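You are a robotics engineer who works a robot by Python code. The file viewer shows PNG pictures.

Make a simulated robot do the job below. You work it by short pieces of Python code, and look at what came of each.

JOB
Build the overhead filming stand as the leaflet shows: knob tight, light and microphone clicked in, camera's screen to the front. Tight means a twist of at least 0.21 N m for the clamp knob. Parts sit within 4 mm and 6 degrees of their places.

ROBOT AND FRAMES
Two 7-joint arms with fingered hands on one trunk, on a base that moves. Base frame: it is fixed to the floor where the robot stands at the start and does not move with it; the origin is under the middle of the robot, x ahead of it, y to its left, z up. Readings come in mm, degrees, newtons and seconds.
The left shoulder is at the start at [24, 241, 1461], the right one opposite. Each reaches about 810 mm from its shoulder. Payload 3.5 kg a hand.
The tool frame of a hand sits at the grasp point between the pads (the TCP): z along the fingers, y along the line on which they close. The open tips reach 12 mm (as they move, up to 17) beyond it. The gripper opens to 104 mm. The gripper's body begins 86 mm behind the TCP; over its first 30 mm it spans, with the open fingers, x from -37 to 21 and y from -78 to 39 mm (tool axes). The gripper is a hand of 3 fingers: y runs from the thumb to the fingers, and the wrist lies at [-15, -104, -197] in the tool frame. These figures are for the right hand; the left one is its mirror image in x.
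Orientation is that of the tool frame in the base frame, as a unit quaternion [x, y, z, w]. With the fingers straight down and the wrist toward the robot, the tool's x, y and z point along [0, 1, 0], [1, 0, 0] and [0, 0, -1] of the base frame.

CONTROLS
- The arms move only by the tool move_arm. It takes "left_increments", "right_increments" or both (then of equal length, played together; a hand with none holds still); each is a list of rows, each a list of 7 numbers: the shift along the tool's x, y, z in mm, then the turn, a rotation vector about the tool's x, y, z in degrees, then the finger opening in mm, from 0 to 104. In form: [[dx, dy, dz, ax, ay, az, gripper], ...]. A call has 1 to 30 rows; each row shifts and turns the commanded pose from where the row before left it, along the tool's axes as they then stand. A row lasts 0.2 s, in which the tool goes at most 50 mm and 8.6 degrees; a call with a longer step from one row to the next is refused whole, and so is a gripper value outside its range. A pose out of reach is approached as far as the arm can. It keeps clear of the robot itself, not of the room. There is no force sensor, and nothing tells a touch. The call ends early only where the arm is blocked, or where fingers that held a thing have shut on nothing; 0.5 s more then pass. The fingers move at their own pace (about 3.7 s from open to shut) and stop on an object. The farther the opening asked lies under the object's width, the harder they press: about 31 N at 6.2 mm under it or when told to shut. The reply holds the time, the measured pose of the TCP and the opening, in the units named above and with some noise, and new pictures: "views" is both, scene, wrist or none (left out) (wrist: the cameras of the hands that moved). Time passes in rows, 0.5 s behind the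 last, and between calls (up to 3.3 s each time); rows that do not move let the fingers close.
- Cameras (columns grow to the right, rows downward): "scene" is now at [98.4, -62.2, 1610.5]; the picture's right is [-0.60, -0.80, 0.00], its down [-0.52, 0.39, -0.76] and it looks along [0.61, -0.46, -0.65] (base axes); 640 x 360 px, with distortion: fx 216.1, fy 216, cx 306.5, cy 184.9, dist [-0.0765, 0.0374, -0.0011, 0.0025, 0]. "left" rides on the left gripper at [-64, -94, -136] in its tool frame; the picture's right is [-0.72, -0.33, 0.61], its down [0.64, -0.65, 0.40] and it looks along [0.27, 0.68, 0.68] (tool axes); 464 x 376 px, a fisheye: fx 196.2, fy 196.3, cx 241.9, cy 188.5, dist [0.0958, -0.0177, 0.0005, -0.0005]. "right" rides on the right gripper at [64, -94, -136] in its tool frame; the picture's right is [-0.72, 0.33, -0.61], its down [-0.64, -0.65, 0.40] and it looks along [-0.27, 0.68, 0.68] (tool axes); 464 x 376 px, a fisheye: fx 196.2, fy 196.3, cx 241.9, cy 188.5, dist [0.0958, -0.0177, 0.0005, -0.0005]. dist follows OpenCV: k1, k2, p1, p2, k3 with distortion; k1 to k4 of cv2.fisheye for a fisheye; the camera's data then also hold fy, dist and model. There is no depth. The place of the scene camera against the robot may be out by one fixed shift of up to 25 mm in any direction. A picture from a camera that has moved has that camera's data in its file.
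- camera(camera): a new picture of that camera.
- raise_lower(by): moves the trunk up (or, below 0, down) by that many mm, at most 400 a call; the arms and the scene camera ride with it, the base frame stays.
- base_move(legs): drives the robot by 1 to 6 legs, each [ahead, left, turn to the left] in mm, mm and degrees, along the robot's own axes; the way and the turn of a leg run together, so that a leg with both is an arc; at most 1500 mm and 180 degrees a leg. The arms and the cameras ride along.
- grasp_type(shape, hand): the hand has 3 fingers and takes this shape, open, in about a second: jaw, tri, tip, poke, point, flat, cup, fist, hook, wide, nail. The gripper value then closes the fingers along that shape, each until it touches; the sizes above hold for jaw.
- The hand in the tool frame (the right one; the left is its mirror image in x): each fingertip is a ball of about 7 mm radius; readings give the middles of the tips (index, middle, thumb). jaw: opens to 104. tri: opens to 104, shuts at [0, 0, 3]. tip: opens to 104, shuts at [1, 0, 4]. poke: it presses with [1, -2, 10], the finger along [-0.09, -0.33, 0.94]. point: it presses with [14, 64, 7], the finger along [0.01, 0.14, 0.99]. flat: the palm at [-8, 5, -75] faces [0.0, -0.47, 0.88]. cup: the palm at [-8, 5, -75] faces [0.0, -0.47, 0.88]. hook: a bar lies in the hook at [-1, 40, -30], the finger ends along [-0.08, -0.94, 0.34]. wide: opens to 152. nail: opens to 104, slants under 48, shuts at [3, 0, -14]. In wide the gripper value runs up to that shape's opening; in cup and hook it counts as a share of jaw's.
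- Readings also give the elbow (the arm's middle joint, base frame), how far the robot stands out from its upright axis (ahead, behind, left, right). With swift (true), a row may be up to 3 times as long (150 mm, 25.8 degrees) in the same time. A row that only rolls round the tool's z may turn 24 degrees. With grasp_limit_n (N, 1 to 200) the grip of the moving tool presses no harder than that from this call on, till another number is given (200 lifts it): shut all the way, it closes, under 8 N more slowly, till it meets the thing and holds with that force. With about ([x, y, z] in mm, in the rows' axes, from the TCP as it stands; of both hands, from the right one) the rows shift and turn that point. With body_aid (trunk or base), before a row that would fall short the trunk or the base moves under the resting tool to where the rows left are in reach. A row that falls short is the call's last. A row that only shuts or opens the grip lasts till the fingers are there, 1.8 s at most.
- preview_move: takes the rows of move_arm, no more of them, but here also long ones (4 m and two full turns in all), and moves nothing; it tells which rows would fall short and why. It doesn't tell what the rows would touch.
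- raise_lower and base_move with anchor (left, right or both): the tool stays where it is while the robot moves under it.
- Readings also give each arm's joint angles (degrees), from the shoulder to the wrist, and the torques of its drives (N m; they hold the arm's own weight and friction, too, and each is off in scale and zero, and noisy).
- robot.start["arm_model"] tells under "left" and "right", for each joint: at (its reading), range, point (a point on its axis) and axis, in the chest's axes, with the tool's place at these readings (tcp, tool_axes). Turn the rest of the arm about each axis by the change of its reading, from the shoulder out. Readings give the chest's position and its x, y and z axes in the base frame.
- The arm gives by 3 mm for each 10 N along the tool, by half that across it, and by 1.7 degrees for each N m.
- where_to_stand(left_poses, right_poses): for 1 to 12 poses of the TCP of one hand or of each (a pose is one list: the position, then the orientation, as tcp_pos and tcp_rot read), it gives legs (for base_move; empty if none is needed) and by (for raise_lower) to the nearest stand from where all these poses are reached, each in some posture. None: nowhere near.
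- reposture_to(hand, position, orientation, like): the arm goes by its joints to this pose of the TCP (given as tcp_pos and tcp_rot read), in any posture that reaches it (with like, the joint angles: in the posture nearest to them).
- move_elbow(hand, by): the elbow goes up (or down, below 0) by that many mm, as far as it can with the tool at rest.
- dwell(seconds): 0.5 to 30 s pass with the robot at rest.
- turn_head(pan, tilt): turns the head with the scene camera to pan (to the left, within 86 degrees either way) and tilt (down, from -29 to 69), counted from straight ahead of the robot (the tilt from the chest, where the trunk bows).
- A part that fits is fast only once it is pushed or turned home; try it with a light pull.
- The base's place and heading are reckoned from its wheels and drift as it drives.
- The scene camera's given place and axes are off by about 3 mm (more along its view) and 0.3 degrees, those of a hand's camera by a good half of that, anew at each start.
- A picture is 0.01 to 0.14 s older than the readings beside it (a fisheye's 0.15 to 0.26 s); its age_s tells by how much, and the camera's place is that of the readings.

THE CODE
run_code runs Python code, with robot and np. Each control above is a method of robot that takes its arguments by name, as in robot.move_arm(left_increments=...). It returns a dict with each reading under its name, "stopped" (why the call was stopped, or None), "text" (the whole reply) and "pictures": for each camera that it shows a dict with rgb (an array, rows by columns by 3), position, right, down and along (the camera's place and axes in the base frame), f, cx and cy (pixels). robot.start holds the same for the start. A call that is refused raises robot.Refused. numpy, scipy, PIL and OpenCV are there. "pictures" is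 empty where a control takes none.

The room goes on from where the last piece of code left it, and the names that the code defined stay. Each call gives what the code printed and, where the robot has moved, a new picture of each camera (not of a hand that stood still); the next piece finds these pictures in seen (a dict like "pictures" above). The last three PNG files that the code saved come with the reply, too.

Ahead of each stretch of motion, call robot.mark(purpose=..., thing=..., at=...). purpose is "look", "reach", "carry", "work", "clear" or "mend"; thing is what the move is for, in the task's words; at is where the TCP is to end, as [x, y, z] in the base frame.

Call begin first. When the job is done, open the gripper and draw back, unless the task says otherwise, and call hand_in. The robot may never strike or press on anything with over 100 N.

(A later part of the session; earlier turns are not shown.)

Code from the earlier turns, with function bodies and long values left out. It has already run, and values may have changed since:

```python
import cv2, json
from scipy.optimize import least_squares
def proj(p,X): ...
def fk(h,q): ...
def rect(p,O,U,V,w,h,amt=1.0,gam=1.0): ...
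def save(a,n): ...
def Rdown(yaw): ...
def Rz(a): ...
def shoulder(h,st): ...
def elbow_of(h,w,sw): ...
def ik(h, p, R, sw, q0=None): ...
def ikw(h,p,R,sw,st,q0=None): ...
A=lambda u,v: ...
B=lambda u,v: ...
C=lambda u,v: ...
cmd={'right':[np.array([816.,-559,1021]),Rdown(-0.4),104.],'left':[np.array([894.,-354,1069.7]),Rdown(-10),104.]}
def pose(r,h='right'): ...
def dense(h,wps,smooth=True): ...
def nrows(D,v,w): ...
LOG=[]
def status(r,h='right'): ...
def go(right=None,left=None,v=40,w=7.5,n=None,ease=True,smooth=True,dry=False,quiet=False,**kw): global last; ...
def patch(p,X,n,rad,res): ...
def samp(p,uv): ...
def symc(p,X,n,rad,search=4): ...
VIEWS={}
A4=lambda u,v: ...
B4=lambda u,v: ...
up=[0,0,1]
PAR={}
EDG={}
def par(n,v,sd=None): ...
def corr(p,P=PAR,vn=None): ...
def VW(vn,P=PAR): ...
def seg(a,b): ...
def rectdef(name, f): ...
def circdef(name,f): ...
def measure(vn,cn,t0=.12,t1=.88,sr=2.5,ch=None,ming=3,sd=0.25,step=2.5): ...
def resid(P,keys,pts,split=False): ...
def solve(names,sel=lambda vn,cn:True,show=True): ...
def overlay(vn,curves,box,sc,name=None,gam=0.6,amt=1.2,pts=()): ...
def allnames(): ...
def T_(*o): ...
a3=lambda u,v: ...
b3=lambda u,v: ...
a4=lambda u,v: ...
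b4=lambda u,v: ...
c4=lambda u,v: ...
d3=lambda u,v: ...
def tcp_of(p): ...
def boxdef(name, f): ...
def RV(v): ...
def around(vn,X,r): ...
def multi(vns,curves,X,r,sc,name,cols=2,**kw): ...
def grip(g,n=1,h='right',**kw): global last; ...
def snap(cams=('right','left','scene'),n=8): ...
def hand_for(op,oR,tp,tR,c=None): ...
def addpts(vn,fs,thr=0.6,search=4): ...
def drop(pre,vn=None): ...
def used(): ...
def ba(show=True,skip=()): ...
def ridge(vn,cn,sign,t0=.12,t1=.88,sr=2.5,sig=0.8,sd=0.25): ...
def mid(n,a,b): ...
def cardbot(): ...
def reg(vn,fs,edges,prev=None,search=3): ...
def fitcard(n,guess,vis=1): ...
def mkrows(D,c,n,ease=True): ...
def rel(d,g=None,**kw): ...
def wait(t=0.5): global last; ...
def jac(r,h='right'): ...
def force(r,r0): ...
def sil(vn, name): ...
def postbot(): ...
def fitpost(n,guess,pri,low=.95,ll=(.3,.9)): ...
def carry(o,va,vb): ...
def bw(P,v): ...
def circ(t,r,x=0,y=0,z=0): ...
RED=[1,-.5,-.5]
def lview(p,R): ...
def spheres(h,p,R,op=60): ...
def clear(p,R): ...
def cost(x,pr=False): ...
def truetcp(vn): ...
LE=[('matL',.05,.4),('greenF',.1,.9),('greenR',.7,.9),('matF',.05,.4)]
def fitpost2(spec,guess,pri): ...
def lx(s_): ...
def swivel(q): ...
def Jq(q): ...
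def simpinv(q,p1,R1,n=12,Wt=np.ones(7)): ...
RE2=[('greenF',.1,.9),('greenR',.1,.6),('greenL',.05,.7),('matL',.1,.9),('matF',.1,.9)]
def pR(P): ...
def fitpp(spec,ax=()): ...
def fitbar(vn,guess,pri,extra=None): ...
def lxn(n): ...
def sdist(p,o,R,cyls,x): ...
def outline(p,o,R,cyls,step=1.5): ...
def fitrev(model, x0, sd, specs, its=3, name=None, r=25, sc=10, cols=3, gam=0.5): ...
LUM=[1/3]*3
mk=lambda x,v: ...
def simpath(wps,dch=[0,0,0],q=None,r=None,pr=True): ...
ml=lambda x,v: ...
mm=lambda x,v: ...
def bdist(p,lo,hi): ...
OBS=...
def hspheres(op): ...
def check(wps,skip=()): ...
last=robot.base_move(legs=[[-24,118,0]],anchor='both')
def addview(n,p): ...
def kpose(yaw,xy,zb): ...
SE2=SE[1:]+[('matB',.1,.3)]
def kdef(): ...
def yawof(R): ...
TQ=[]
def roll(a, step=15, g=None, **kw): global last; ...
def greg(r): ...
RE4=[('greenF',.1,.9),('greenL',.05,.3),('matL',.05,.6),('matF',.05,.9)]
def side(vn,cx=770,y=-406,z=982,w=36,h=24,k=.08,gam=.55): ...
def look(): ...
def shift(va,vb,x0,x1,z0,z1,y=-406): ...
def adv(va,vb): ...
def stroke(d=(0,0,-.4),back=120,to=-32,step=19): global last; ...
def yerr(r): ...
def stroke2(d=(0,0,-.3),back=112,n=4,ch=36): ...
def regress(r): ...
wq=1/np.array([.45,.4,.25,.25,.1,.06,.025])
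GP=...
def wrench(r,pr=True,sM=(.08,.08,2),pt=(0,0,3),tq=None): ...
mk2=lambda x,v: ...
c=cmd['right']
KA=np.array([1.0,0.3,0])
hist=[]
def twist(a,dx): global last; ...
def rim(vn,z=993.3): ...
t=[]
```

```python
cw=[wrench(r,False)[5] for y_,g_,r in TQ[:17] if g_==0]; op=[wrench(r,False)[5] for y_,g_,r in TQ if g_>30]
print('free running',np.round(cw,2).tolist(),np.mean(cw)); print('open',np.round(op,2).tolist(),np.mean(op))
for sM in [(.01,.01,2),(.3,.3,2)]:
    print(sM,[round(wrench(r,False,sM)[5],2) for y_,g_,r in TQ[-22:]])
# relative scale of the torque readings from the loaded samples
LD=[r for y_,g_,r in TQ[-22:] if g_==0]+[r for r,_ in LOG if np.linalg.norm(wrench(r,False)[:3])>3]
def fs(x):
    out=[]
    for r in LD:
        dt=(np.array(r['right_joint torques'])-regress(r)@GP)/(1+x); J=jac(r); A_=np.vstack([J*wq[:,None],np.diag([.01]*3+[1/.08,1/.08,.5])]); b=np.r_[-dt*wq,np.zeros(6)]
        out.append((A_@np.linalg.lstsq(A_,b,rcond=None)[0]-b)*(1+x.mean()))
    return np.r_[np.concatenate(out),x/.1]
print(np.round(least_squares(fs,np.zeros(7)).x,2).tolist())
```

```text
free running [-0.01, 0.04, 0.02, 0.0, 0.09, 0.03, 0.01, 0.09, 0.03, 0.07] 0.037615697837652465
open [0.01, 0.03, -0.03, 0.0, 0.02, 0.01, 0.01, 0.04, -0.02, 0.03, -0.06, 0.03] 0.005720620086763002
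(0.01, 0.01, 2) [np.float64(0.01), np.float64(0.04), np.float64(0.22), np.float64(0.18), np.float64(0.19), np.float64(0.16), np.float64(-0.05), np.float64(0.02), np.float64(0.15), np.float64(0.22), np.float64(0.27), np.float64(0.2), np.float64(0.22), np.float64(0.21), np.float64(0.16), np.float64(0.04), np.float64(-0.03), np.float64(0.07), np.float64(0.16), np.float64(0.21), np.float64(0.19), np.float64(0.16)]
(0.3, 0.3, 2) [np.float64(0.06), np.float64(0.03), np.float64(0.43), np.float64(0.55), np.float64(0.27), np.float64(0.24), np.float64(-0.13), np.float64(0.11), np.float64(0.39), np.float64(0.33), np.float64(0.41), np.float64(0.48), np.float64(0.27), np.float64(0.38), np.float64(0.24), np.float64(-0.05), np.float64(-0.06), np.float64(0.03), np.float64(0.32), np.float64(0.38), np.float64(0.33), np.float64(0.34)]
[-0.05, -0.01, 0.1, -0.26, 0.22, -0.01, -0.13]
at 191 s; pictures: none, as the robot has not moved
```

```python
tp,tR=truetcp('r49'); off=tp-cmd['right'][0]; print(off)
robot.mark(purpose="work",thing="clamp knob (tighten)",at=[771,-405,988])
KA=np.array([-1.0,0.3,0]); R_=Rdown(12); p_=np.array([770.3,-406.8,989.0])-R_@KA-np.array([-1.4,-.4,.7])
go(right=[(p_,R_,35)],w=8.5,ease=False,quiet=True)
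grip(0); wait(0.8); wrench(last); hist=[]
for a in [8,6,6,5,5]:
    twist(a,-.25); x=wrench(last); hist.append(x[5])
    if x[5]>0.36 or last['stopped'] or (len(hist)>2 and x[5]<max(hist)-.04) or np.hypot(x[0],x[1])>8: break
robot.mark(purpose="clear",thing="clamp knob",at=cmd['right'][0].tolist())
grip(44); wrench(last); wait(); snap(); reg('r50',['screwF','screwB','pink'],RE4)
t=[]
for n in [49,50]:
    a,r,pr=rim('r%d'%n); g=np.gradient(pr[...,0],axis=1); g=np.clip(g/np.maximum(np.abs(g).max(1,keepdims=True),.1),-1,1)
    im=cv2.resize(((g.T[::-1]+1)*127).astype(np.uint8),(1440,250),interpolation=cv2.INTER_LINEAR); im=np.dstack([im]*3)
    for d in range(0,360,30): cv2.line(im,(d*4,0),(d*4,10),(255,0,0)); cv2.putText(im,str(d),(d*4+2,22),0,.4,(255,0,0))
    t.append(im)
save(np.vstack(t),'a.png')
```

```text
[-1.9 -0.3  0.5]
r t 193.7 stop None pos [ 767.5 -405.7  986.3] err [-3.7 -0.2 -2. ] rot err [-0.14, -0.18, 0.02] open 22.0
   tips [[7.5, 17.4, 4.5], [-11.0, 19.9, 3.7], [-0.2, -18.2, 2.6]] elbow [463.6, -637.7, 1188.0] q [31.7, 66.3, -48.2, 134.9, 38.7, -63.7, 42.3] tq [7.28, 5.4, 5.27, 1.95, -0.61, 0.44, 0.03] chest [455.5, -117.3, 1301.4]
r t 194.5 stop None pos [ 767.3 -405.9  986.3] err [-3.9 -0.4 -2. ] rot err [-0.22, -0.27, -0.14] open 20.9
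   tips [[8.2, 17.5, 4.2], [-12.6, 18.4, 2.5], [0.6, -18.2, 3.6]] elbow [463.6, -637.7, 1188.0] q [31.7, 66.3, -48.2, 134.9, 38.7, -63.8, 42.4] tq [7.47, 5.29, 5.64, 2.02, -0.99, 0.42, 0.0] chest [455.4, -117.2, 1301.4]
   yaw 12 force on hand [-0.9  1.3 -1.6] torque [0.03, 0.04, 0.04] +- 0.05
r t 195.1 stop None pos [ 769.9 -404.4  988. ] err [-1.5  1.3 -0.3] rot err [0.17, -0.16, 0.3] open 20.1
   tips [[5.1, 17.0, 3.9], [-12.1, 19.1, 3.3], [-4.9, -18.3, 2.6]] elbow [471.2, -627.6, 1172.6] q [30.8, 63.8, -47.7, 136.5, 33.5, -70.1, 50.8] tq [9.31, 6.05, 6.82, 0.91, -1.64, -0.12, 0.0] chest [455.6, -116.8, 1301.3]
   yaw 4 force on hand [-1.7  4.6 -3.5] torque [0.02, -0.01, 0.15] +- 0.05
r t 195.8 stop None pos [ 769.9 -404.   988. ] err [-1.6  1.9 -0.3] rot err [0.4, -0.25, 0.38] open 20.1
   tips [[5.8, 15.8, 2.3], [-10.6, 19.3, 3.6], [-5.3, -17.7, 1.7]] elbow [475.1, -625.1, 1163.2] q [30.2, 61.5, -47.4, 137.4, 30.0, -75.4, 56.6] tq [7.69, 6.37, 5.66, 0.95, -1.67, -0.53, 0.02] chest [456.7, -116.4, 1300.8]
   yaw -2 force on hand [-0.7  4.9 -1.2] torque [0.05, 0.05, 0.24] +- 0.05
r t 196.4 stop None pos [ 770.1 -403.4  988.4] err [-1.5  2.7  0.1] rot err [0.49, -0.03, 0.94] open 19.6
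   tips [[5.3, 16.1, 2.8], [-10.6, 19.3, 3.6], [-5.3, -17.7, 1.7]] elbow [482.9, -618.2, 1155.0] q [30.0, 59.1, -47.4, 137.9, 27.1, -80.7, 61.5] tq [9.15, 6.84, 6.33, 0.96, -2.14, -0.7, 0.1] chest [457.0, -116.1, 1300.7]
   yaw -7 force on hand [-1.   6.2 -3.4] torque [0.05, 0.05, 0.35] +- 0.05
r t 196.9 stop None pos [ 770.5 -403.6  988. ] err [-1.2  2.7 -0.3] rot err [0.25, 0.05, 0.82] open 19.9
   tips [[5.3, 16.1, 2.8], [-11.3, 19.3, 2.8], [-4.3, -19.1, 2.6]] elbow [488.9, -612.5, 1146.7] q [31.4, 57.1, -49.1, 138.2, 24.5, -85.8, 66.3] tq [8.73, 6.6, 5.72, 1.12, -1.9, -0.8, 0.12] chest [457.2, -116.2, 1300.4]
   yaw -12 force on hand [-0.2  5.6 -2.5] torque [0.04, 0.05, 0.35] +- 0.05
r t 197.4 stop None pos [ 770.3 -403.9  988.3] err [-1.4  2.7  0. ] rot err [0.25, 0.04, 0.75] open 19.8
   tips [[5.3, 16.1, 2.8], [-11.3, 19.3, 2.8], [-4.2, -19.0, 1.8]] elbow [495.8, -605.6, 1135.4] q [31.4, 54.9, -49.0, 138.3, 22.6, -90.6, 70.0] tq [9.11, 6.87, 6.19, 0.92, -2.22, -1.11, 0.15] chest [457.2, -116.0, 1300.3]
   yaw -17 force on hand [-0.1  7.  -3.5] torque [0.04, 0.04, 0.42] +- 0.05
r t 198.9 stop None pos [ 770.1 -407.8  987.8] err [-1.6 -1.2 -0.5] rot err [-0.07, 0.09, -0.23] open 46.2
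   tips [[5.8, 29.6, 3.0], [-10.1, 28.9, 3.4], [0.2, -30.7, 2.8]] elbow [497.2, -606.5, 1139.5] q [31.5, 54.7, -49.0, 138.1, 22.3, -91.6, 70.5] tq [7.62, 3.49, 4.29, 2.29, -0.7, 0.22, 0.02] chest [456.7, -118.0, 1302.0]
   yaw -18 force on hand [-0.1 -0.   0.3] torque [0.01, 0.0, 0.01] +- 0.05
r t 199.4 stop None pos [ 770.1 -407.7  987.8] err [-1.6 -1.1 -0.5] rot err [-0.07, 0.09, -0.23] open 44.7
   tips [[6.6, 29.7, 3.9], [-10.1, 28.9, 3.4], [0.2, -30.7, 2.8]] elbow [497.2, -606.5, 1139.5] q [31.5, 54.7, -49.0, 138.1, 22.3, -91.6, 70.5] tq [7.54, 3.77, 4.18, 2.43, -0.69, 0.22, 0.01] chest [456.7, -118.0, 1302.0]
view 50 tcp from camera [ 771.2 -406.5  988. ] minus cmd [-0.5  0.1 -0.3] [-0.18, 0.04, -0.24]
r50 screwF [-1.  -0.1] 0.14; r50 screwB [-0.9 -0.3] 0.09; r50 pink [-0.8 -0.1] 0.21; 
rms 0.43 bad: {}
v_r50 [-0.75, 0.06, 0.57, -0.02, -0.0, 0.14] +- [0.72, 0.78, 0.42, 0.13, 0.13, 0.05]
rms 0.4 bad: {}
at 199 s; pictures: scene, right, a.png
```

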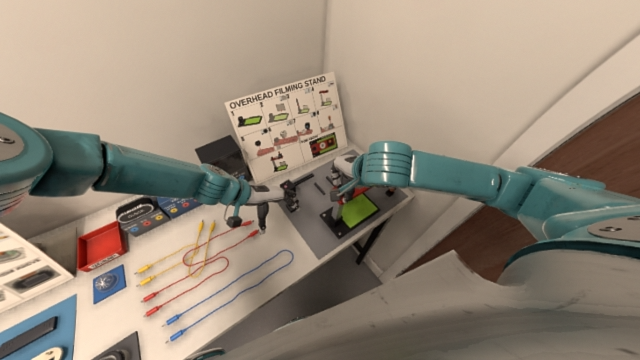

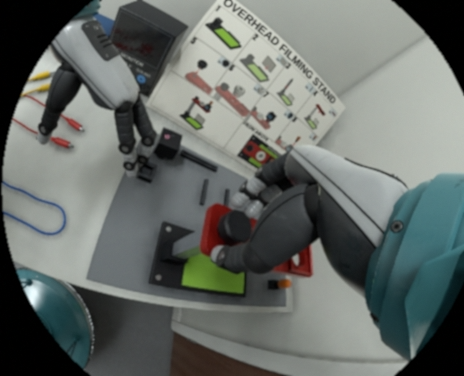

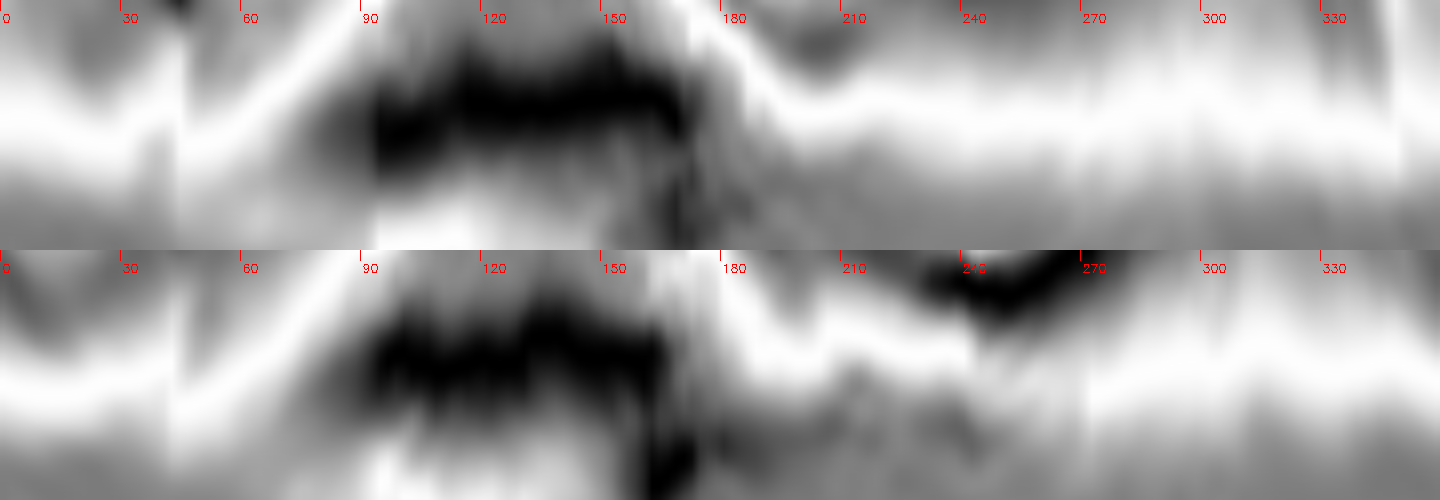

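```python
OBS['stud']=([754,-423,970],[787,-390,995])
robot.mark(purpose="reach",thing="light",at=[937,-624,828])
c=cmd['right']
wp=[(c[0]+[0,0,24],c[1],48),([800,-440,1025],Rdown(-16),56),([895,-560,965],Rdown(-12),64),([935,-622,880],Rdown(-10),64),([936.5,-624.5,850],Rdown(-10),62)]
check(wp); simpath([('w',a,b) for a,b,_ in wp])
go(right=wp,v=36); wait(); snap()
```

```text
clearances (mm, sphere, % of way) {'bar': (0, 2, 0), 'stud': (2, 2, 0), 'post': (18, 2, 0), 'light': (11, 1, 99)}
   w [ 34.4  54.3 -47.2 140.1  26.1 -95.3  70. ] elbow [ 506.1 -607.8 1144.8] sw 66.0
   w [ 37.   58.1 -43.3 133.7  33.5 -88.   63.1] elbow [ 502.6 -620.3 1165.2] sw 68.0
   w [ 40.7  56.1 -43.5  96.7  43.1 -60.5  35.5] elbow [ 517.2 -616.4 1165.8] sw 70.0
   w [ 44.7  45.3 -46.6  63.4  52.4 -42.9  11.4] elbow [ 559.7 -583.8 1142.5] sw 67.5
   w [ 44.6  41.7 -47.2  55.7  54.  -38.4   6.8] elbow [ 569.4 -570.8 1132.8] sw 67.0
r t 202.2 stop None pos [ 933.5 -625.1  851.8] err [-3.  -0.6  1.8] rot err [0.34, 0.13, 0.02] open 61.9
   tips [[5.6, 38.2, 3.7], [-11.3, 38.5, 3.9], [0.5, -38.7, 2.6]] elbow [567.6, -570.1, 1128.0] q [43.7, 41.5, -44.6, 56.0, 53.6, -39.6, 5.5] tq [11.77, 5.13, 4.1, 2.36, -0.1, 0.46, 0.05] chest [456.7, -118.0, 1302.0]
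r t 202.7 stop None pos [ 933.3 -625.3  851.5] err [-3.2 -0.8  1.5] rot err [0.18, 0.15, 0.02] open 61.9
   tips [[5.6, 38.2, 3.7], [-11.3, 38.5, 3.9], [0.5, -38.7, 2.6]] elbow [567.6, -570.1, 1128.0] q [43.6, 41.5, -44.6, 56.0, 53.5, -39.5, 5.5] tq [11.74, 5.28, 4.01, 2.45, -0.06, 0.45, 0.06] chest [456.7, -118.0, 1302.0]
view 51 tcp from camera [ 934.6 -626.5  850.4] minus cmd [-1.9 -2.   0.4] [0.02, 0.07, -0.05]
at 203 s; pictures: scene, right
```

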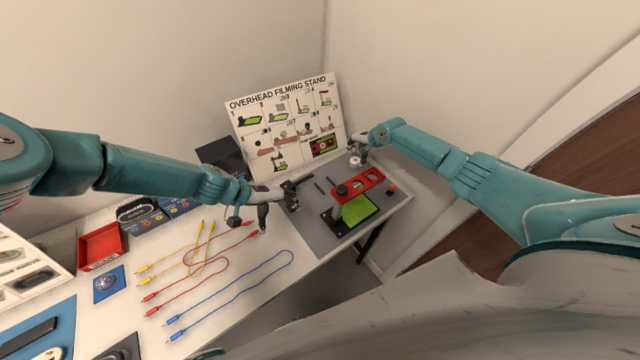

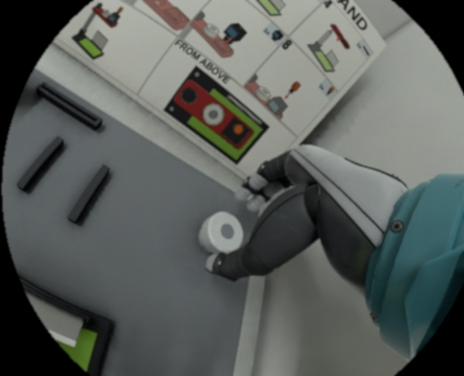

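```python
RE5=[('matB',.35,.85),('matR',.4,.6)]
reg('r51',['lring','lor'],RE5); tp,tR=truetcp('r51'); off=tp-cmd['right'][0]; print('true-cmd',off)
multi(['r51','r26','r3','l7','s4','r27'],[],[936,-626,817],30,7,'b.png',cols=3,gam=.8,amt=2)
ml=lambda x,v:(np.r_[x[:2],800.3],np.eye(3),[[(x[2],x[3]),(x[2],x[4])],[(x[5],x[6]),(x[5],x[3])]])
LI=fitrev(ml,[936.5,-626,20.3,16,33,15.5,2],[3,3,2,3,3,.5,3],[(v,LUM,-1,4,(lambda u:(u[:,1]<250)&(u[:,0]<240)) if v=='r51' else None) for v in['r51','r26','r27','r20','r3','l7']],name='a.png',r=30,sc=7,gam=.7)
c_=symc(VW('r51'),[LI[0],LI[1],800.3+LI[4]],up,12,4)[2]; print(c_,T_(('r51',proj(VW('r51'),c_)),*[(v,symc(VW(v),c_,up,12,4)[0]) for v in['r26','r27','r20','r3']]))
```

```text
r51 lring [-0.   1.9] 0.16; r51 lor [0.1 2. ] 0.21; 
rms 0.4 bad: {}
v_r51 [-0.15, 2.58, 0.68, 0.08, -0.2, 0.09] +- [0.59, 0.68, 0.48, 0.13, 0.11, 0.1]
rms 0.38 bad: {}
true-cmd [-1.4  0.9  1.2]
[936.53, -625.99, 20.48, 16.48, 32.15, 15.87, 2.67] +- [0.12, 0.1, 0.06, 0.3, 0.17, 0.16, 0.28] [('r51', 48, 0.3), ('r26', 57, 0.28), ('r27', 55, 0.32), ('r20', 51, 0.34), ('r3', 37, 0.49), ('l7', 28, 0.73)]
[ 937.1 -627.   832.5] (array([ 936.7, -626.4,  833.5]), [[0.0, -0.1], [0.1, -0.1], [0.1, -0.3], [-0.2, 0.1], [-0.1, 0.2]])
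at 203 s; pictures: b.png, a.png
```

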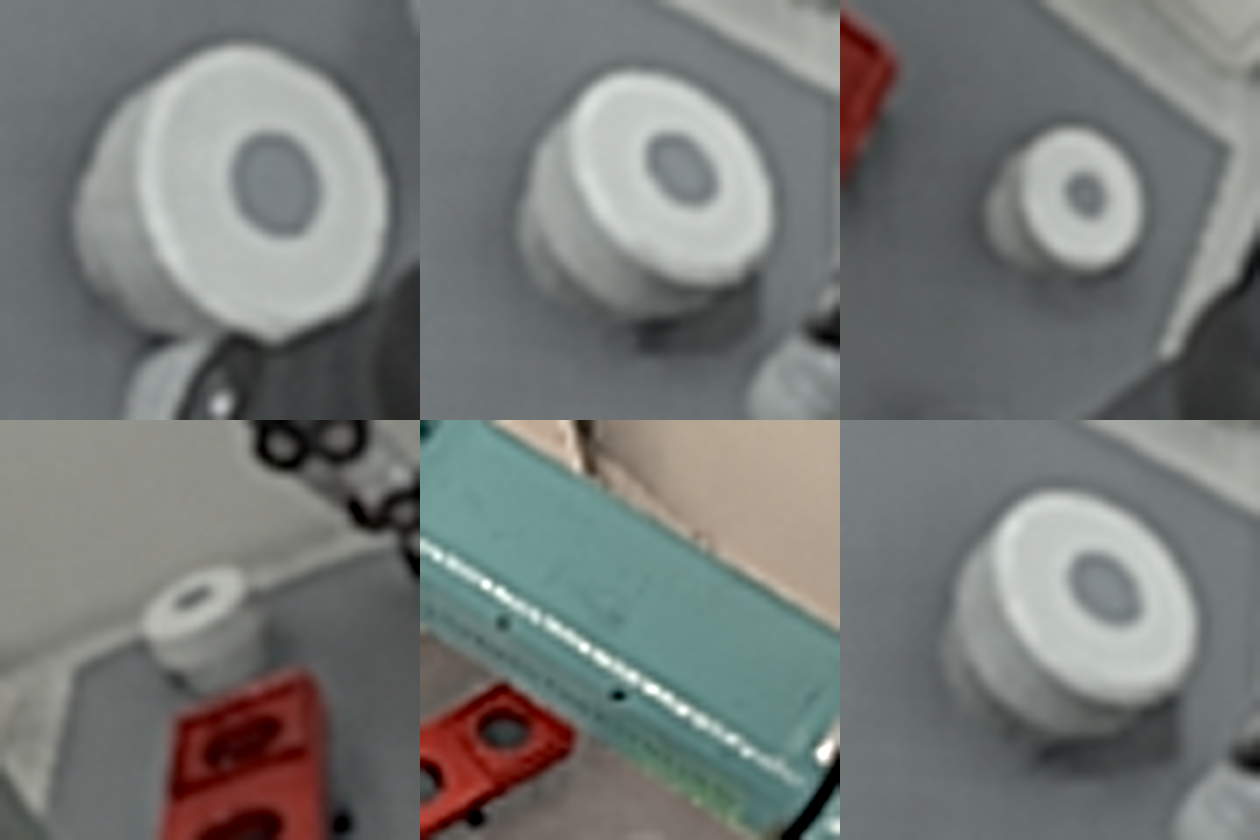

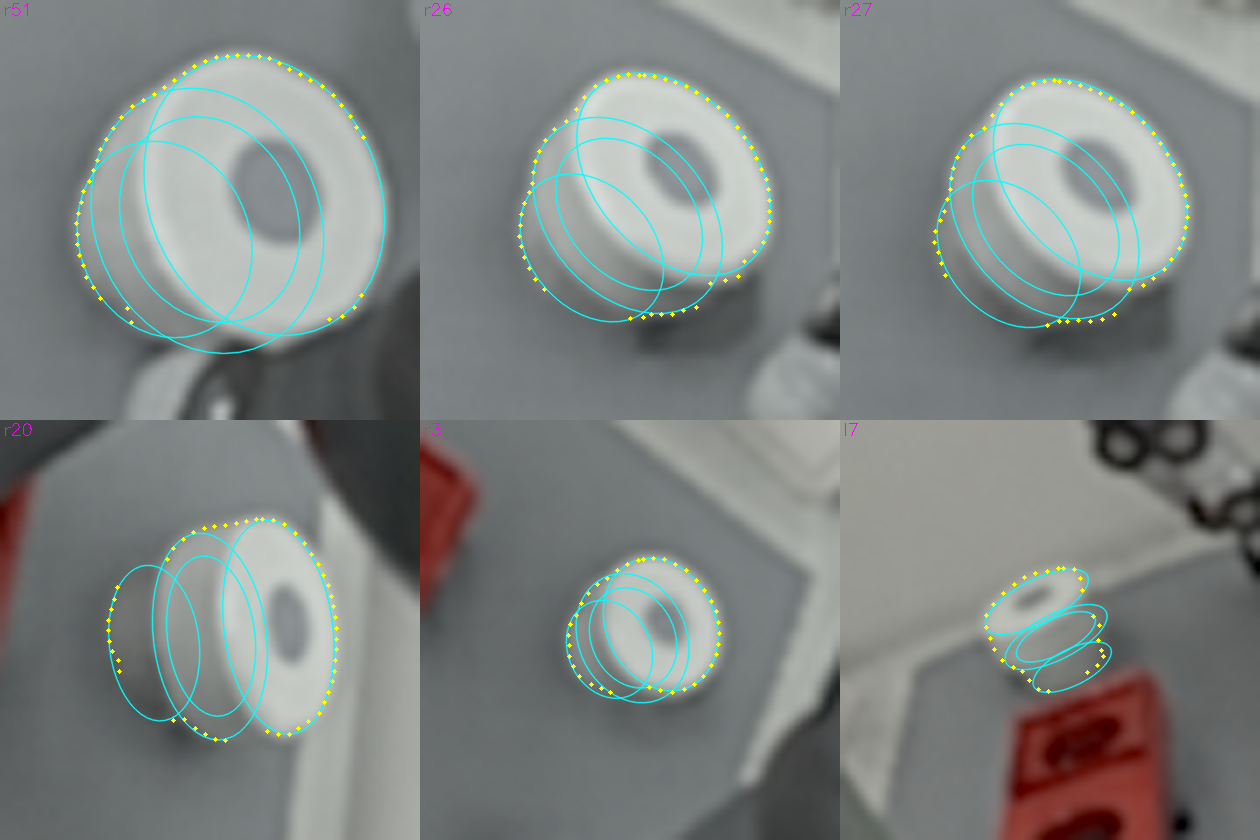

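```python
R_=Rdown(-10); p_=np.array([936.6,-626.2,829.3])-R_@np.array([-1.0,.3,0])-off
go(right=[(p_,R_,52)],v=10,grasp_limit_n=25); grip(0); wait(); snap()
reg('r52',['lring','lor'],RE5,'r51'); tp,tR=truetcp('r52'); print('true-cmd',tp-cmd['right'][0])
lc=[[(20.48,16.5),(20.48,32.15)],[(15.7,2.6),(15.7,16.5)]]
ml2=lambda x,v:(x[:3],RV([x[3],x[4],0]),lc)
L52=fitrev(ml2,[936.6,-626.2,800.3,0,0],[2,2,.3,1,1],[('r52',LUM,-1,4,lambda u:(u[:,1]<232)&(u[:,0]<230))],name='a.png',r=40,sc=9,cols=1,gam=.7)
print('axis in tool',tR.T@(L52[:3]+[0,0,25]-tp))
```

```text
r t 203.9 stop None pos [ 936.6 -626.5  827.1] err [-1.3 -0.4 -1. ] rot err [0.18, 0.15, 0.02] open 52.0
   tips [[5.4, 33.2, 3.3], [-11.5, 33.3, 3.3], [-0.1, -32.7, 3.4]] elbow [579.0, -557.1, 1125.4] q [44.2, 38.1, -44.6, 48.5, 55.8, -35.9, 0.2] tq [12.18, 4.85, 3.75, 2.29, -0.04, 0.52, 0.06] chest [456.7, -118.0, 1302.0]
r t 205.4 stop None pos [ 936.3 -626.6  826.8] err [-1.6 -0.5 -1.3] rot err [0.18, 0.15, 0.02] open 32.1
   tips [[6.2, 24.7, 4.3], [-10.9, 24.6, 4.7], [0.6, -25.6, 3.5]] elbow [579.0, -557.1, 1125.4] q [44.2, 38.1, -44.6, 48.5, 55.8, -35.9, 0.2] tq [12.28, 4.72, 3.68, 2.3, 0.02, 0.51, 0.04] chest [456.7, -118.0, 1302.0]
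r t 205.9 stop None pos [ 936.4 -626.5  826.9] err [-1.5 -0.4 -1.2] rot err [0.18, 0.15, 0.02] open 31.8
   tips [[6.2, 24.7, 4.3], [-10.9, 24.6, 4.7], [0.6, -25.6, 3.5]] elbow [579.0, -557.1, 1125.4] q [44.2, 38.1, -44.6, 48.5, 55.8, -35.9, 0.2] tq [12.32, 4.67, 3.72, 2.38, 0.02, 0.51, 0.01] chest [456.7, -118.0, 1302.0]
view 52 tcp from camera [ 936.9 -626.5  828.9] minus cmd [-1.  -0.5  0.9] [0.08, 0.05, -0.06]
r52 lring [-0.1 -2. ] 0.19; r52 lor [ 0.1 -1.7] 0.27; 
rms 0.42 bad: {}
v_r52 [-0.51, 1.32, -0.94, 0.04, -0.14, 0.09] +- [0.53, 0.64, 0.42, 0.12, 0.1, 0.11]
rms 0.41 bad: {}
true-cmd [-1.1  1.1  0.1]
[937.03, -626.63, 800.32, 0.04, 0.45] +- [0.44, 0.23, 0.3, 0.6, 0.84] [('r52', 22, 0.19)]
axis in tool [-1.6  0.5  2.8]
at 206 s; pictures: scene, right, a.png
```

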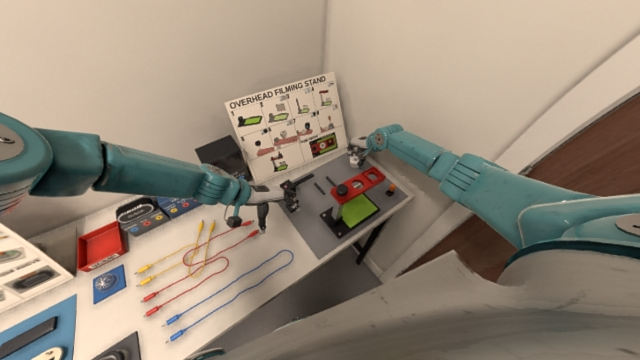

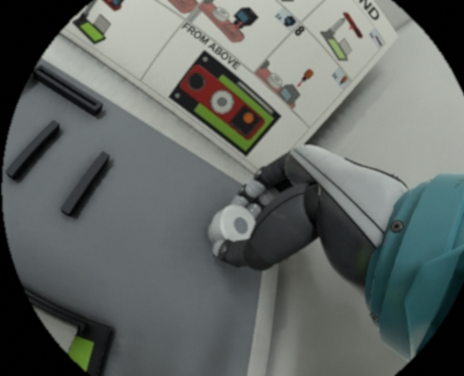

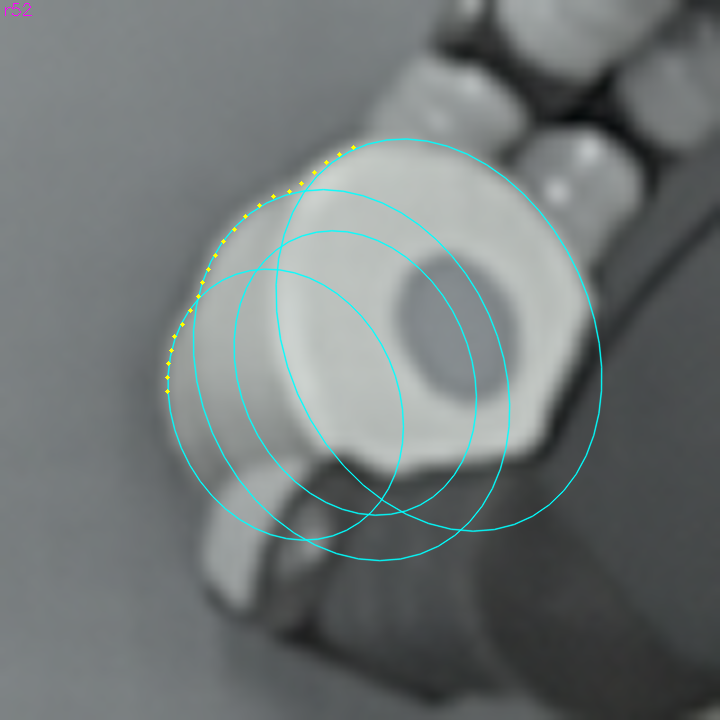

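```python
LE2=LE[:2]+LE[3:]
reg('l52',['screwB','screwF'],LE2,'l46'); reg('s52',['screwB','screwF','lor'],SE2[:-1],'s29')
def fitarm(spec,guess,pri=[1.5,1.5,.7,1.5,1.5,3]):
    drop('bar'); par('bar',guess,pri)
    for it in range(3):
        s_=3.5 if it==0 else 1.5
        for v,e,a,b,ch in spec:
            measure(v,e,a,b,sr=s_,ch=ch)
            if (v,e) in EDG and ch is RED: EDG[v,e][0][:,5]=0
        solve(['bar'],lambda v,c:c.startswith('bar'),show=it==2)
    print('h1',bw(PAR,[0,-PAR['bard'][4],0]),'h2',bw(PAR,[0,-PAR['bard'][5],0])); return PAR['bar'].copy()
GB=[0,.5,.5]
def lspec(n): l='l%d'%n; return [(l,'barUL',.2,.8,GB),(l,'barTL',.2,.8,GB),(l,'barTB',.08,.55,RED),(l,'barTF',.08,.55,RED)]
def sspec(n): v='s%d'%n; return [(v,'barh1',0,.93,RED),(v,'barh2',0,.93,RED),(v,'barTB',.1,.6,RED),(v,'barUF',.1,.9,RED)]
B52=fitarm(lspec(52)+sspec(52)+[('r50','barUL',.2,.8,RED),('r50','barTR',.15,.45,RED),('r50','barUF',.07,.2,RED)],[770.4,-406.5,972.5,.3,0,1])
multi(['r50','l52','s52'],['barT','barh'],[773,-465,970],65,5,'a.png')
h1=bw(PAR,[0,-PAR['bard'][4],0])[0]
R_=Rdown(2); LT=tR.T@(L52[:3]-tp); off=np.array([-1.3,0,.3]); e=(h1+[0,0,5]-R_@LT-off,R_); c=cmd['right']
wp=[(c[0]+[0,0,50],c[1],0),([900,-580,970],Rdown(-7),0),([820,-500,1016],Rdown(-2),0),(*e,0)]
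check(wp); simpath([('w',a,b) for a,b,_ in wp]+[('dn',e[0]-[0,0,30],R_)])
```

```text
l52 screwB [0.  0.1] 0.1; l52 screwF [0.2 0.1] 0.14; 
rms 0.38 bad: {}
v_l52 [0.88, 1.02, -0.27, -0.03, -0.09, 0.27] +- [0.76, 0.55, 0.82, 0.14, 0.13, 0.08]
rms 0.37 bad: {}
s52 screwB [-0.1 -0. ] 0.3; s52 screwF [-0.   0.5] 0.35; s52 lor [0.  0.1] 0.29; 
rms 0.4 bad: {}
v_s52 [-1.18, 1.21, 0.21, -0.03, -0.02, 0.09] +- [1.08, 1.14, 1.22, 0.1, 0.1, 0.07]
rms 0.41 bad: {}
rms 1.56 bad: {('l52', 'barTL'): -0.1, ('l52', 'barTF'): 0.4, ('s52', 'barh1'): 0.2, ('s52', 'barh2'): 0.3, ('s52', 'barUF'): 0.6}
rms 1.33 bad: {('l52', 'barTL'): -0.1, ('s52', 'barh1'): 0.4, ('s52', 'barh2'): 0.3, ('s52', 'barUF'): 0.7}
bar [770.9, -407.1, 972.82, -0.23, 0.1, 0.57] +- [0.15, 0.1, 0.09, 0.08, 0.38, 0.17]
rms 1.36 bad: {('l52', 'barTL'): -0.1, ('s52', 'barh1'): 0.4, ('s52', 'barh2'): 0.4, ('s52', 'barUF'): 0.7}
h1 [[ 771.5 -465.2  973. ]] h2 [[ 772.  -520.8  973.3]]
clearances (mm, sphere, % of way) {'bar': (18, 2, 99), 'stud': (28, 0, 99), 'light': (-8, 2, 0)}
   w [ 44.4  43.7 -44.   61.   52.3 -43.3   8.4] elbow [ 563.4 -578.9 1138.6] sw 65.0
   w [ 41.2  56.5 -41.2  91.8  50.2 -57.5  23.5] elbow [ 517.  -618.3 1169.5] sw 69.0
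   w [ 33.9  68.2 -38.6 122.   48.  -64.8  39.7] elbow [ 468.  -642.2 1200.8] sw 76.0
   w [ 26.9  73.4 -39.4 133.4  42.7 -62.3  46.5] elbow [ 443.6 -648.5 1214.5] sw 82.0
   dn [ 23.8  71.6 -41.5 130.7  37.6 -59.1  47. ] elbow [ 442.2 -644.5 1201.7] sw 82.5
at 206 s; pictures: a.png
```

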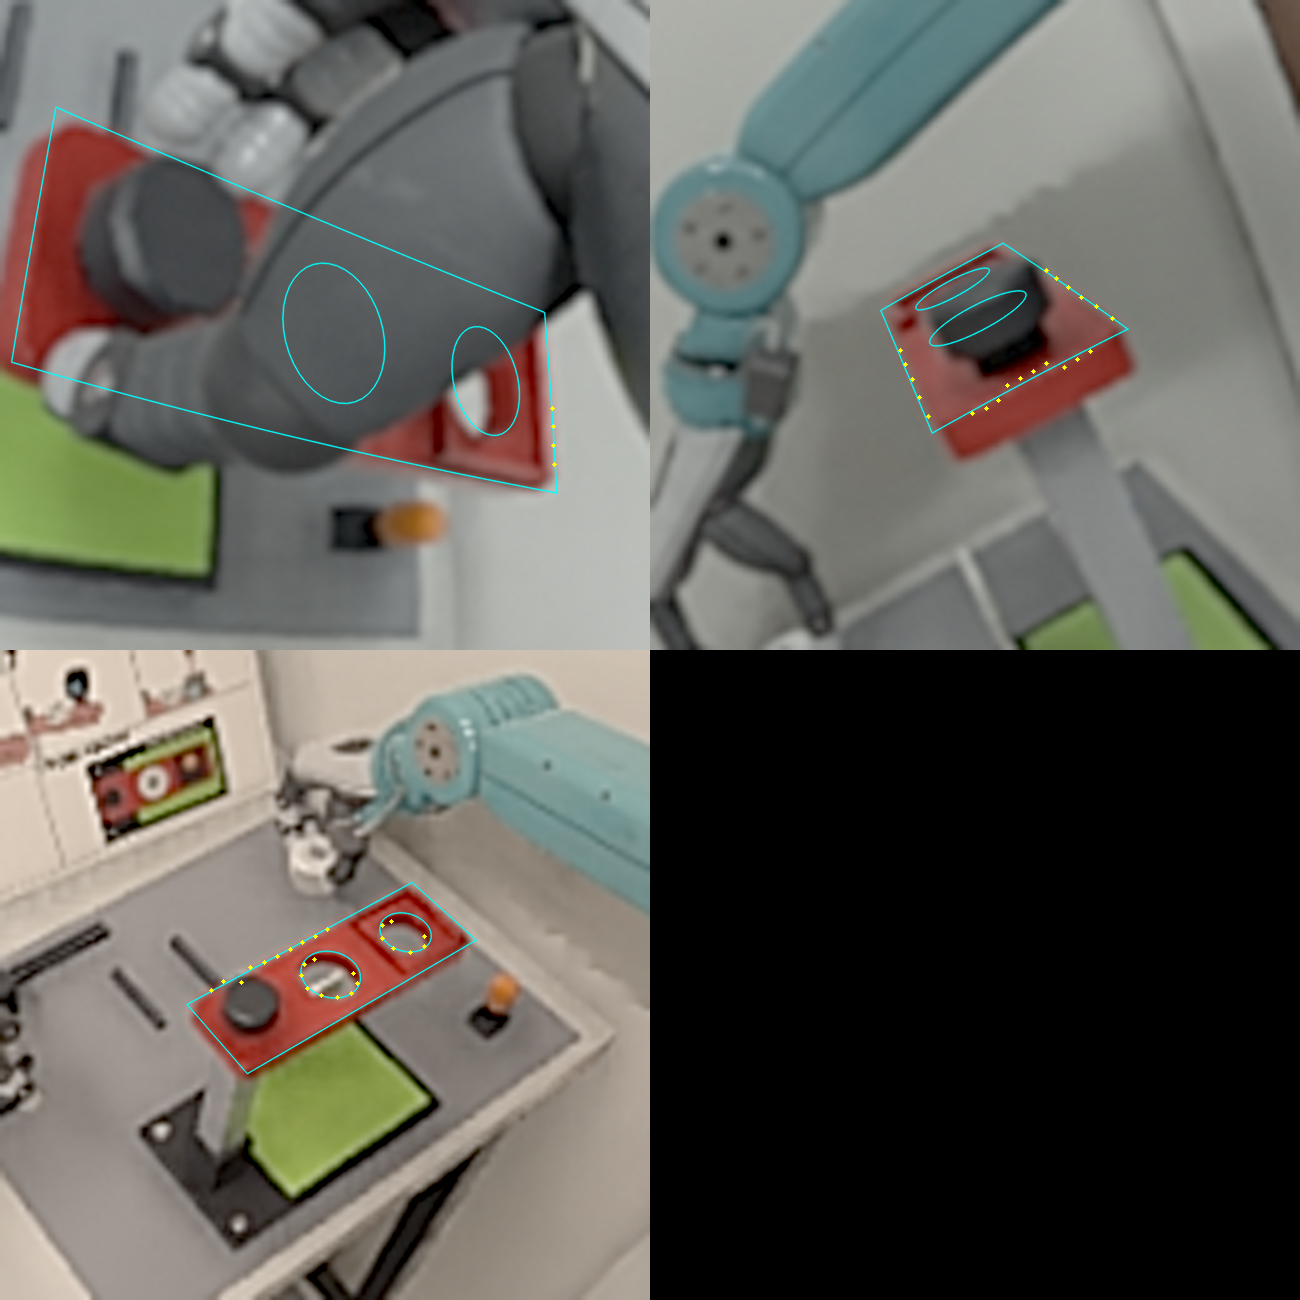

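```python
print(cmd['right'])
for w in wp: print(np.round(w[0],1), round(yawof(w[1]),1), w[2])
print(e, LT, h1)
import inspect
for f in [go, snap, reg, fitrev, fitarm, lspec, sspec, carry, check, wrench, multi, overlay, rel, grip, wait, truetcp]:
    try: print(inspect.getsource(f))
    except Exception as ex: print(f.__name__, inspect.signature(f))
```

```text
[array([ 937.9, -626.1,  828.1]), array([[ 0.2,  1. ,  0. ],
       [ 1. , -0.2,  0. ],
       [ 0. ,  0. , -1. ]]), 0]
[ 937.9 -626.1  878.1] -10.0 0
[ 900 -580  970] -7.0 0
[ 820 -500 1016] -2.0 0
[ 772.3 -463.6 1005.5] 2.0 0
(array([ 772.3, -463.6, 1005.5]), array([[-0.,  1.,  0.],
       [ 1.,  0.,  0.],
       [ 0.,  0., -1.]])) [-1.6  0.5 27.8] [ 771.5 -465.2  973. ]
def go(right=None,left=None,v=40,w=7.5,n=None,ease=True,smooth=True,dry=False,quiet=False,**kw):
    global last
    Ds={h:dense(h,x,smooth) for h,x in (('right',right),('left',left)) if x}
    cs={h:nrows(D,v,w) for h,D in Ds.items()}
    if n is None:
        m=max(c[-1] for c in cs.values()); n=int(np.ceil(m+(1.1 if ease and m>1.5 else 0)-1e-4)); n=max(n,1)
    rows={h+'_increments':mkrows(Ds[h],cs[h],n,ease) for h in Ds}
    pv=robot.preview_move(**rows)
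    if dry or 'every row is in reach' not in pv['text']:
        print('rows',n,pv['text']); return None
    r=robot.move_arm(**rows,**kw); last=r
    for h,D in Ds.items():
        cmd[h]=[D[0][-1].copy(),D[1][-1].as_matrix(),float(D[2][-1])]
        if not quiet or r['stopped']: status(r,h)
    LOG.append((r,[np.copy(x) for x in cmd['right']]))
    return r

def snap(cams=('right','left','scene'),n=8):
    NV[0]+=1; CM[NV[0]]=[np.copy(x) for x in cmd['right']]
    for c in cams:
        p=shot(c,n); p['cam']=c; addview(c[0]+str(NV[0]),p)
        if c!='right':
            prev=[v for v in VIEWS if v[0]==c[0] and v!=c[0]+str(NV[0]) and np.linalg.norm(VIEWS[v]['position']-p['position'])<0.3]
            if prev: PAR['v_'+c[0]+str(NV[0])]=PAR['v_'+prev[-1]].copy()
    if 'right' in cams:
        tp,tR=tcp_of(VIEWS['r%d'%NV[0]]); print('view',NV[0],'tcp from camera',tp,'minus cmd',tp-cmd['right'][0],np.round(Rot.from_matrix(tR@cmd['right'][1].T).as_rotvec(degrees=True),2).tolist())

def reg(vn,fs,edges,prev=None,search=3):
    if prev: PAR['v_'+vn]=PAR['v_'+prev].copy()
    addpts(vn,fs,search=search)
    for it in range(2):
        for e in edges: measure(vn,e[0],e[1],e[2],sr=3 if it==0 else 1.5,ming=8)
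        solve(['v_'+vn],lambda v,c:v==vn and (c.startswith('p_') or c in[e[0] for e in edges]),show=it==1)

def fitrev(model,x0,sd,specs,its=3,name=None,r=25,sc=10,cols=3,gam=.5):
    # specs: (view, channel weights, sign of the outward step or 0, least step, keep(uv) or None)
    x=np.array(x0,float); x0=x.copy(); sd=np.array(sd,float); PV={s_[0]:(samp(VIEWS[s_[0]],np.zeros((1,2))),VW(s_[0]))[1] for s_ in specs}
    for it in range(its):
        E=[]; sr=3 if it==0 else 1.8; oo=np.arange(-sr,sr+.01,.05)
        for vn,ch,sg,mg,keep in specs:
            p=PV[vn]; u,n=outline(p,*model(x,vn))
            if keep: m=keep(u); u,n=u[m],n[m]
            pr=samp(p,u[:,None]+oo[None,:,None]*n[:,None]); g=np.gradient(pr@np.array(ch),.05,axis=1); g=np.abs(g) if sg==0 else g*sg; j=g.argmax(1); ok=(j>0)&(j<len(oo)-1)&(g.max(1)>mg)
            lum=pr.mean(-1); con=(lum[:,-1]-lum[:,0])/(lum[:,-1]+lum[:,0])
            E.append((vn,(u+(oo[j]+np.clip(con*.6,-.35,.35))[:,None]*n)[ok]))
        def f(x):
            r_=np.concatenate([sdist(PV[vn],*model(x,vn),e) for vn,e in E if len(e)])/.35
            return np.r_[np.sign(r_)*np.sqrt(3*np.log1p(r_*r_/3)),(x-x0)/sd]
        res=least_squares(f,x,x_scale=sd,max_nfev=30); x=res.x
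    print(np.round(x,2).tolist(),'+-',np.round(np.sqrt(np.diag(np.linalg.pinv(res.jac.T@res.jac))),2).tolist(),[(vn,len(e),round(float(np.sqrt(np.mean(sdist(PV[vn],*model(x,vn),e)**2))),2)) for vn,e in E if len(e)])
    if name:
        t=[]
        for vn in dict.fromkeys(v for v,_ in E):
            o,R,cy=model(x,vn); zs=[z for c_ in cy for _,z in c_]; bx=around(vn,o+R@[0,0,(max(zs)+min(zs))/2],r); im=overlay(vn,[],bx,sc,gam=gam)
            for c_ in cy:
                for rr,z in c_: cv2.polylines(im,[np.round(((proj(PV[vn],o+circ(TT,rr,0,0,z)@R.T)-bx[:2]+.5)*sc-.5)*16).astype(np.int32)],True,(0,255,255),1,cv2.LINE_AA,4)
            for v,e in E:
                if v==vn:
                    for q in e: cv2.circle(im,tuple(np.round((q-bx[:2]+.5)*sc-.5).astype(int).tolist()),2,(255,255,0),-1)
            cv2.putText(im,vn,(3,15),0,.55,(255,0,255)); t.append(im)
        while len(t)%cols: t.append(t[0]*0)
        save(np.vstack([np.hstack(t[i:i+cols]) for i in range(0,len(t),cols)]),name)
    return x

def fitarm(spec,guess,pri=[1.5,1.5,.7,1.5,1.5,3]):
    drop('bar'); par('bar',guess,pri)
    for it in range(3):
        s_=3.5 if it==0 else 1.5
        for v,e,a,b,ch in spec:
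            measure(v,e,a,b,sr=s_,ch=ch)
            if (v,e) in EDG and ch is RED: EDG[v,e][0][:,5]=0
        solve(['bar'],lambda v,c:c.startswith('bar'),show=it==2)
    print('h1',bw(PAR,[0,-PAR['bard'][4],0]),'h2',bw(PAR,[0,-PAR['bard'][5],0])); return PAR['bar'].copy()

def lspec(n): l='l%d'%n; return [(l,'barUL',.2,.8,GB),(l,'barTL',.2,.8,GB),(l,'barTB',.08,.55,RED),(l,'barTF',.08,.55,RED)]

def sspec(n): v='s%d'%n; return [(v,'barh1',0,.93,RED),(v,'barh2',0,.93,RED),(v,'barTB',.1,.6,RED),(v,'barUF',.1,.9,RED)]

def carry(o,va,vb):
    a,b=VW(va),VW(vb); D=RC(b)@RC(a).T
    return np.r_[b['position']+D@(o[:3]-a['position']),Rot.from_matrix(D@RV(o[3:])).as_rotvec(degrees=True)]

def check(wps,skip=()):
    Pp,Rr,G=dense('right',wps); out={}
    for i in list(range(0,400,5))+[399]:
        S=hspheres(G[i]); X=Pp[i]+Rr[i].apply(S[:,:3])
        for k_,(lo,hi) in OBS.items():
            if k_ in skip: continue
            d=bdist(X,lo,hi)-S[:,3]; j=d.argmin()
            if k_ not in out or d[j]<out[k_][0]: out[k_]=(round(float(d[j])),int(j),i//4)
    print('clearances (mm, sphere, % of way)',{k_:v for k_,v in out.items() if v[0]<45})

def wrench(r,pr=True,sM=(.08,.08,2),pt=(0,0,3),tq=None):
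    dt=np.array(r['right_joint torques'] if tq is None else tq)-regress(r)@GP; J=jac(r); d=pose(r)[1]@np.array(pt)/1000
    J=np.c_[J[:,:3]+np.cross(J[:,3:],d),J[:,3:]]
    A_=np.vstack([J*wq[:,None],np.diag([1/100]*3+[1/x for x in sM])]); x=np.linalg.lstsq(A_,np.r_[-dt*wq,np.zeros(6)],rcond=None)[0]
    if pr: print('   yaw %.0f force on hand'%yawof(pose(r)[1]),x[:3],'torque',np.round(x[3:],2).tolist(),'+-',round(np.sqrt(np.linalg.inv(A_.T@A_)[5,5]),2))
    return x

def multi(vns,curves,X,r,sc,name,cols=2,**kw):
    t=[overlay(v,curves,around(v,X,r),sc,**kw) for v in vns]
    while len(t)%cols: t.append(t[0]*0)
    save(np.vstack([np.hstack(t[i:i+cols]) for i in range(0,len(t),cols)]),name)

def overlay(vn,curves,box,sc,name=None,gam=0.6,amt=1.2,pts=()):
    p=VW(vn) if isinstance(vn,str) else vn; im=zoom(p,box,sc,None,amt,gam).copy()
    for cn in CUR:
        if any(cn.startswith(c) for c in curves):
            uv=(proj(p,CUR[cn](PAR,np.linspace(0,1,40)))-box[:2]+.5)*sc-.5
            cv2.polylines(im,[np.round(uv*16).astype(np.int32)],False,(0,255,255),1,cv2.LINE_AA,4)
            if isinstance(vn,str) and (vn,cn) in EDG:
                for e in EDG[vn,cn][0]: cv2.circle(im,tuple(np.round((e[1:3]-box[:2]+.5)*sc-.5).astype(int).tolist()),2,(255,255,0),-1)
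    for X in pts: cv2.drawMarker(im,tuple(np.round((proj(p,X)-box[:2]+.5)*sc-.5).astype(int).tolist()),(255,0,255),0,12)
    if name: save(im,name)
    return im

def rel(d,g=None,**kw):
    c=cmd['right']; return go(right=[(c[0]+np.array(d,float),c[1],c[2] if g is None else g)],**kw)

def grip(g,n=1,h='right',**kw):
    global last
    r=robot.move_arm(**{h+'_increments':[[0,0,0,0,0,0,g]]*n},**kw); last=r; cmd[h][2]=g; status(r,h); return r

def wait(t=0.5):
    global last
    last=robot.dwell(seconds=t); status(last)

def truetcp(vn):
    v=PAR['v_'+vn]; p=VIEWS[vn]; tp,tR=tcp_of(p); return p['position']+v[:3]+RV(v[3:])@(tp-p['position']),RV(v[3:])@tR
at 206 s; pictures: none, as the robot has not moved
```

```python
robot.mark(purpose="carry",thing="light",at=[772,-464,985])
go(right=wp,v=32); wait(); snap()
wrench(last)
print(lc); print(L52,B52)
```

```text
r t 208.6 stop None pos [ 771.4 -463.9 1005.3] err [-0.9 -0.3 -0.2] rot err [-0.16, 0.16, -0.22] open 31.5
   tips [[5.1, 23.6, 4.4], [-11.5, 23.5, 4.1], [0.3, -25.4, 2.6]] elbow [444.3, -648.7, 1221.6] q [28.9, 74.5, -42.0, 133.7, 42.5, -61.7, 47.7] tq [7.44, 5.46, 5.18, 1.39, -0.4, 0.32, 0.0] chest [455.7, -117.1, 1301.8]
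r t 209.1 stop None pos [ 771.8 -464.2 1005.3] err [-0.5 -0.6 -0.2] rot err [-0.09, 0.24, -0.22] open 31.5
   tips [[5.1, 23.6, 4.4], [-11.5, 23.5, 4.1], [0.3, -25.4, 2.6]] elbow [444.3, -648.7, 1221.6] q [29.0, 74.5, -42.0, 133.5, 42.8, -61.7, 47.6] tq [7.31, 5.75, 5.21, 1.53, -0.42, 0.39, 0.01] chest [455.7, -117.1, 1301.8]
view 53 tcp from camera [ 771.6 -463.9 1005.4] minus cmd [-0.6 -0.3 -0.2] [-0.16, 0.18, -0.2]
   yaw 2 force on hand [ 0.2  0.2 -0.6] torque [-0.0, -0.01, -0.01] +- 0.05
[[(20.48, 16.5), (20.48, 32.15)], [(15.7, 2.6), (15.7, 16.5)]]
[ 937.  -626.6  800.3    0.     0.4] [ 770.9 -407.1  972.8   -0.2    0.1    0.6]
at 209 s; pictures: scene, right
```

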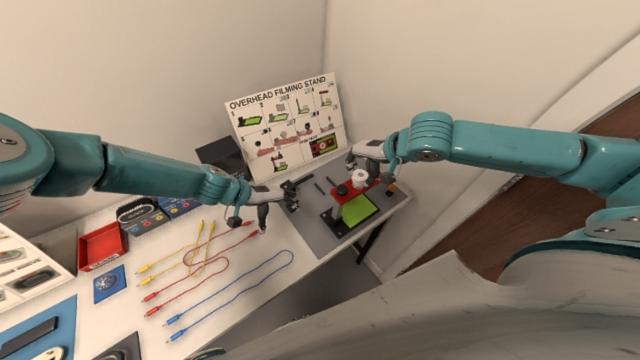

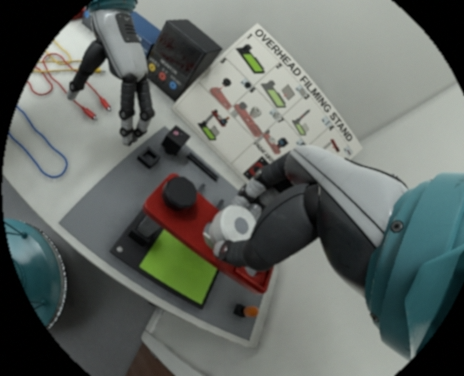

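```python
reg('r53',['screwF','pink','lring','lor'],RE2,'r50')
reg('l53',['screwF','pink','lring','lor'][:0]+[],LE2,'l52') if False else None
print(truetcp('r53')[0]-cmd['right'][0])
L53=carry(np.r_[L52,0],'r52','r53'); print(L53)
overlay('r53',['bar','green','mat'],(120,130,300,330),5,'a.png')
overlay('s53',['bar','green'],(310,150,410,230),10,'b.png')
overlay('l53',['bar','green'],around('l53',h1,45),10,'c.png')
```

```text
r53 screwF [-0.  0.] 0.13; r53 pink [0.1 0.2] 0.13; skip r53 lring 1.08; r53 lor [ 3.3 -2.6] 0.41; 
rms 0.72 bad: {('r53', 'p_lor'): [-3.1, 2.4]}
v_r53 [-0.68, 0.25, 0.52, 0.0, 0.04, 0.1] +- [0.7, 0.64, 0.37, 0.1, 0.12, 0.04]
rms 0.71 bad: {('r53', 'p_lor'): [-3.1, 2.4]}
[-1.3  0.1  0.3]
[ 771.4 -465.1  978.    -0.3    0.8   11.9]
at 209 s; pictures: a.png, b.png, c.png
```

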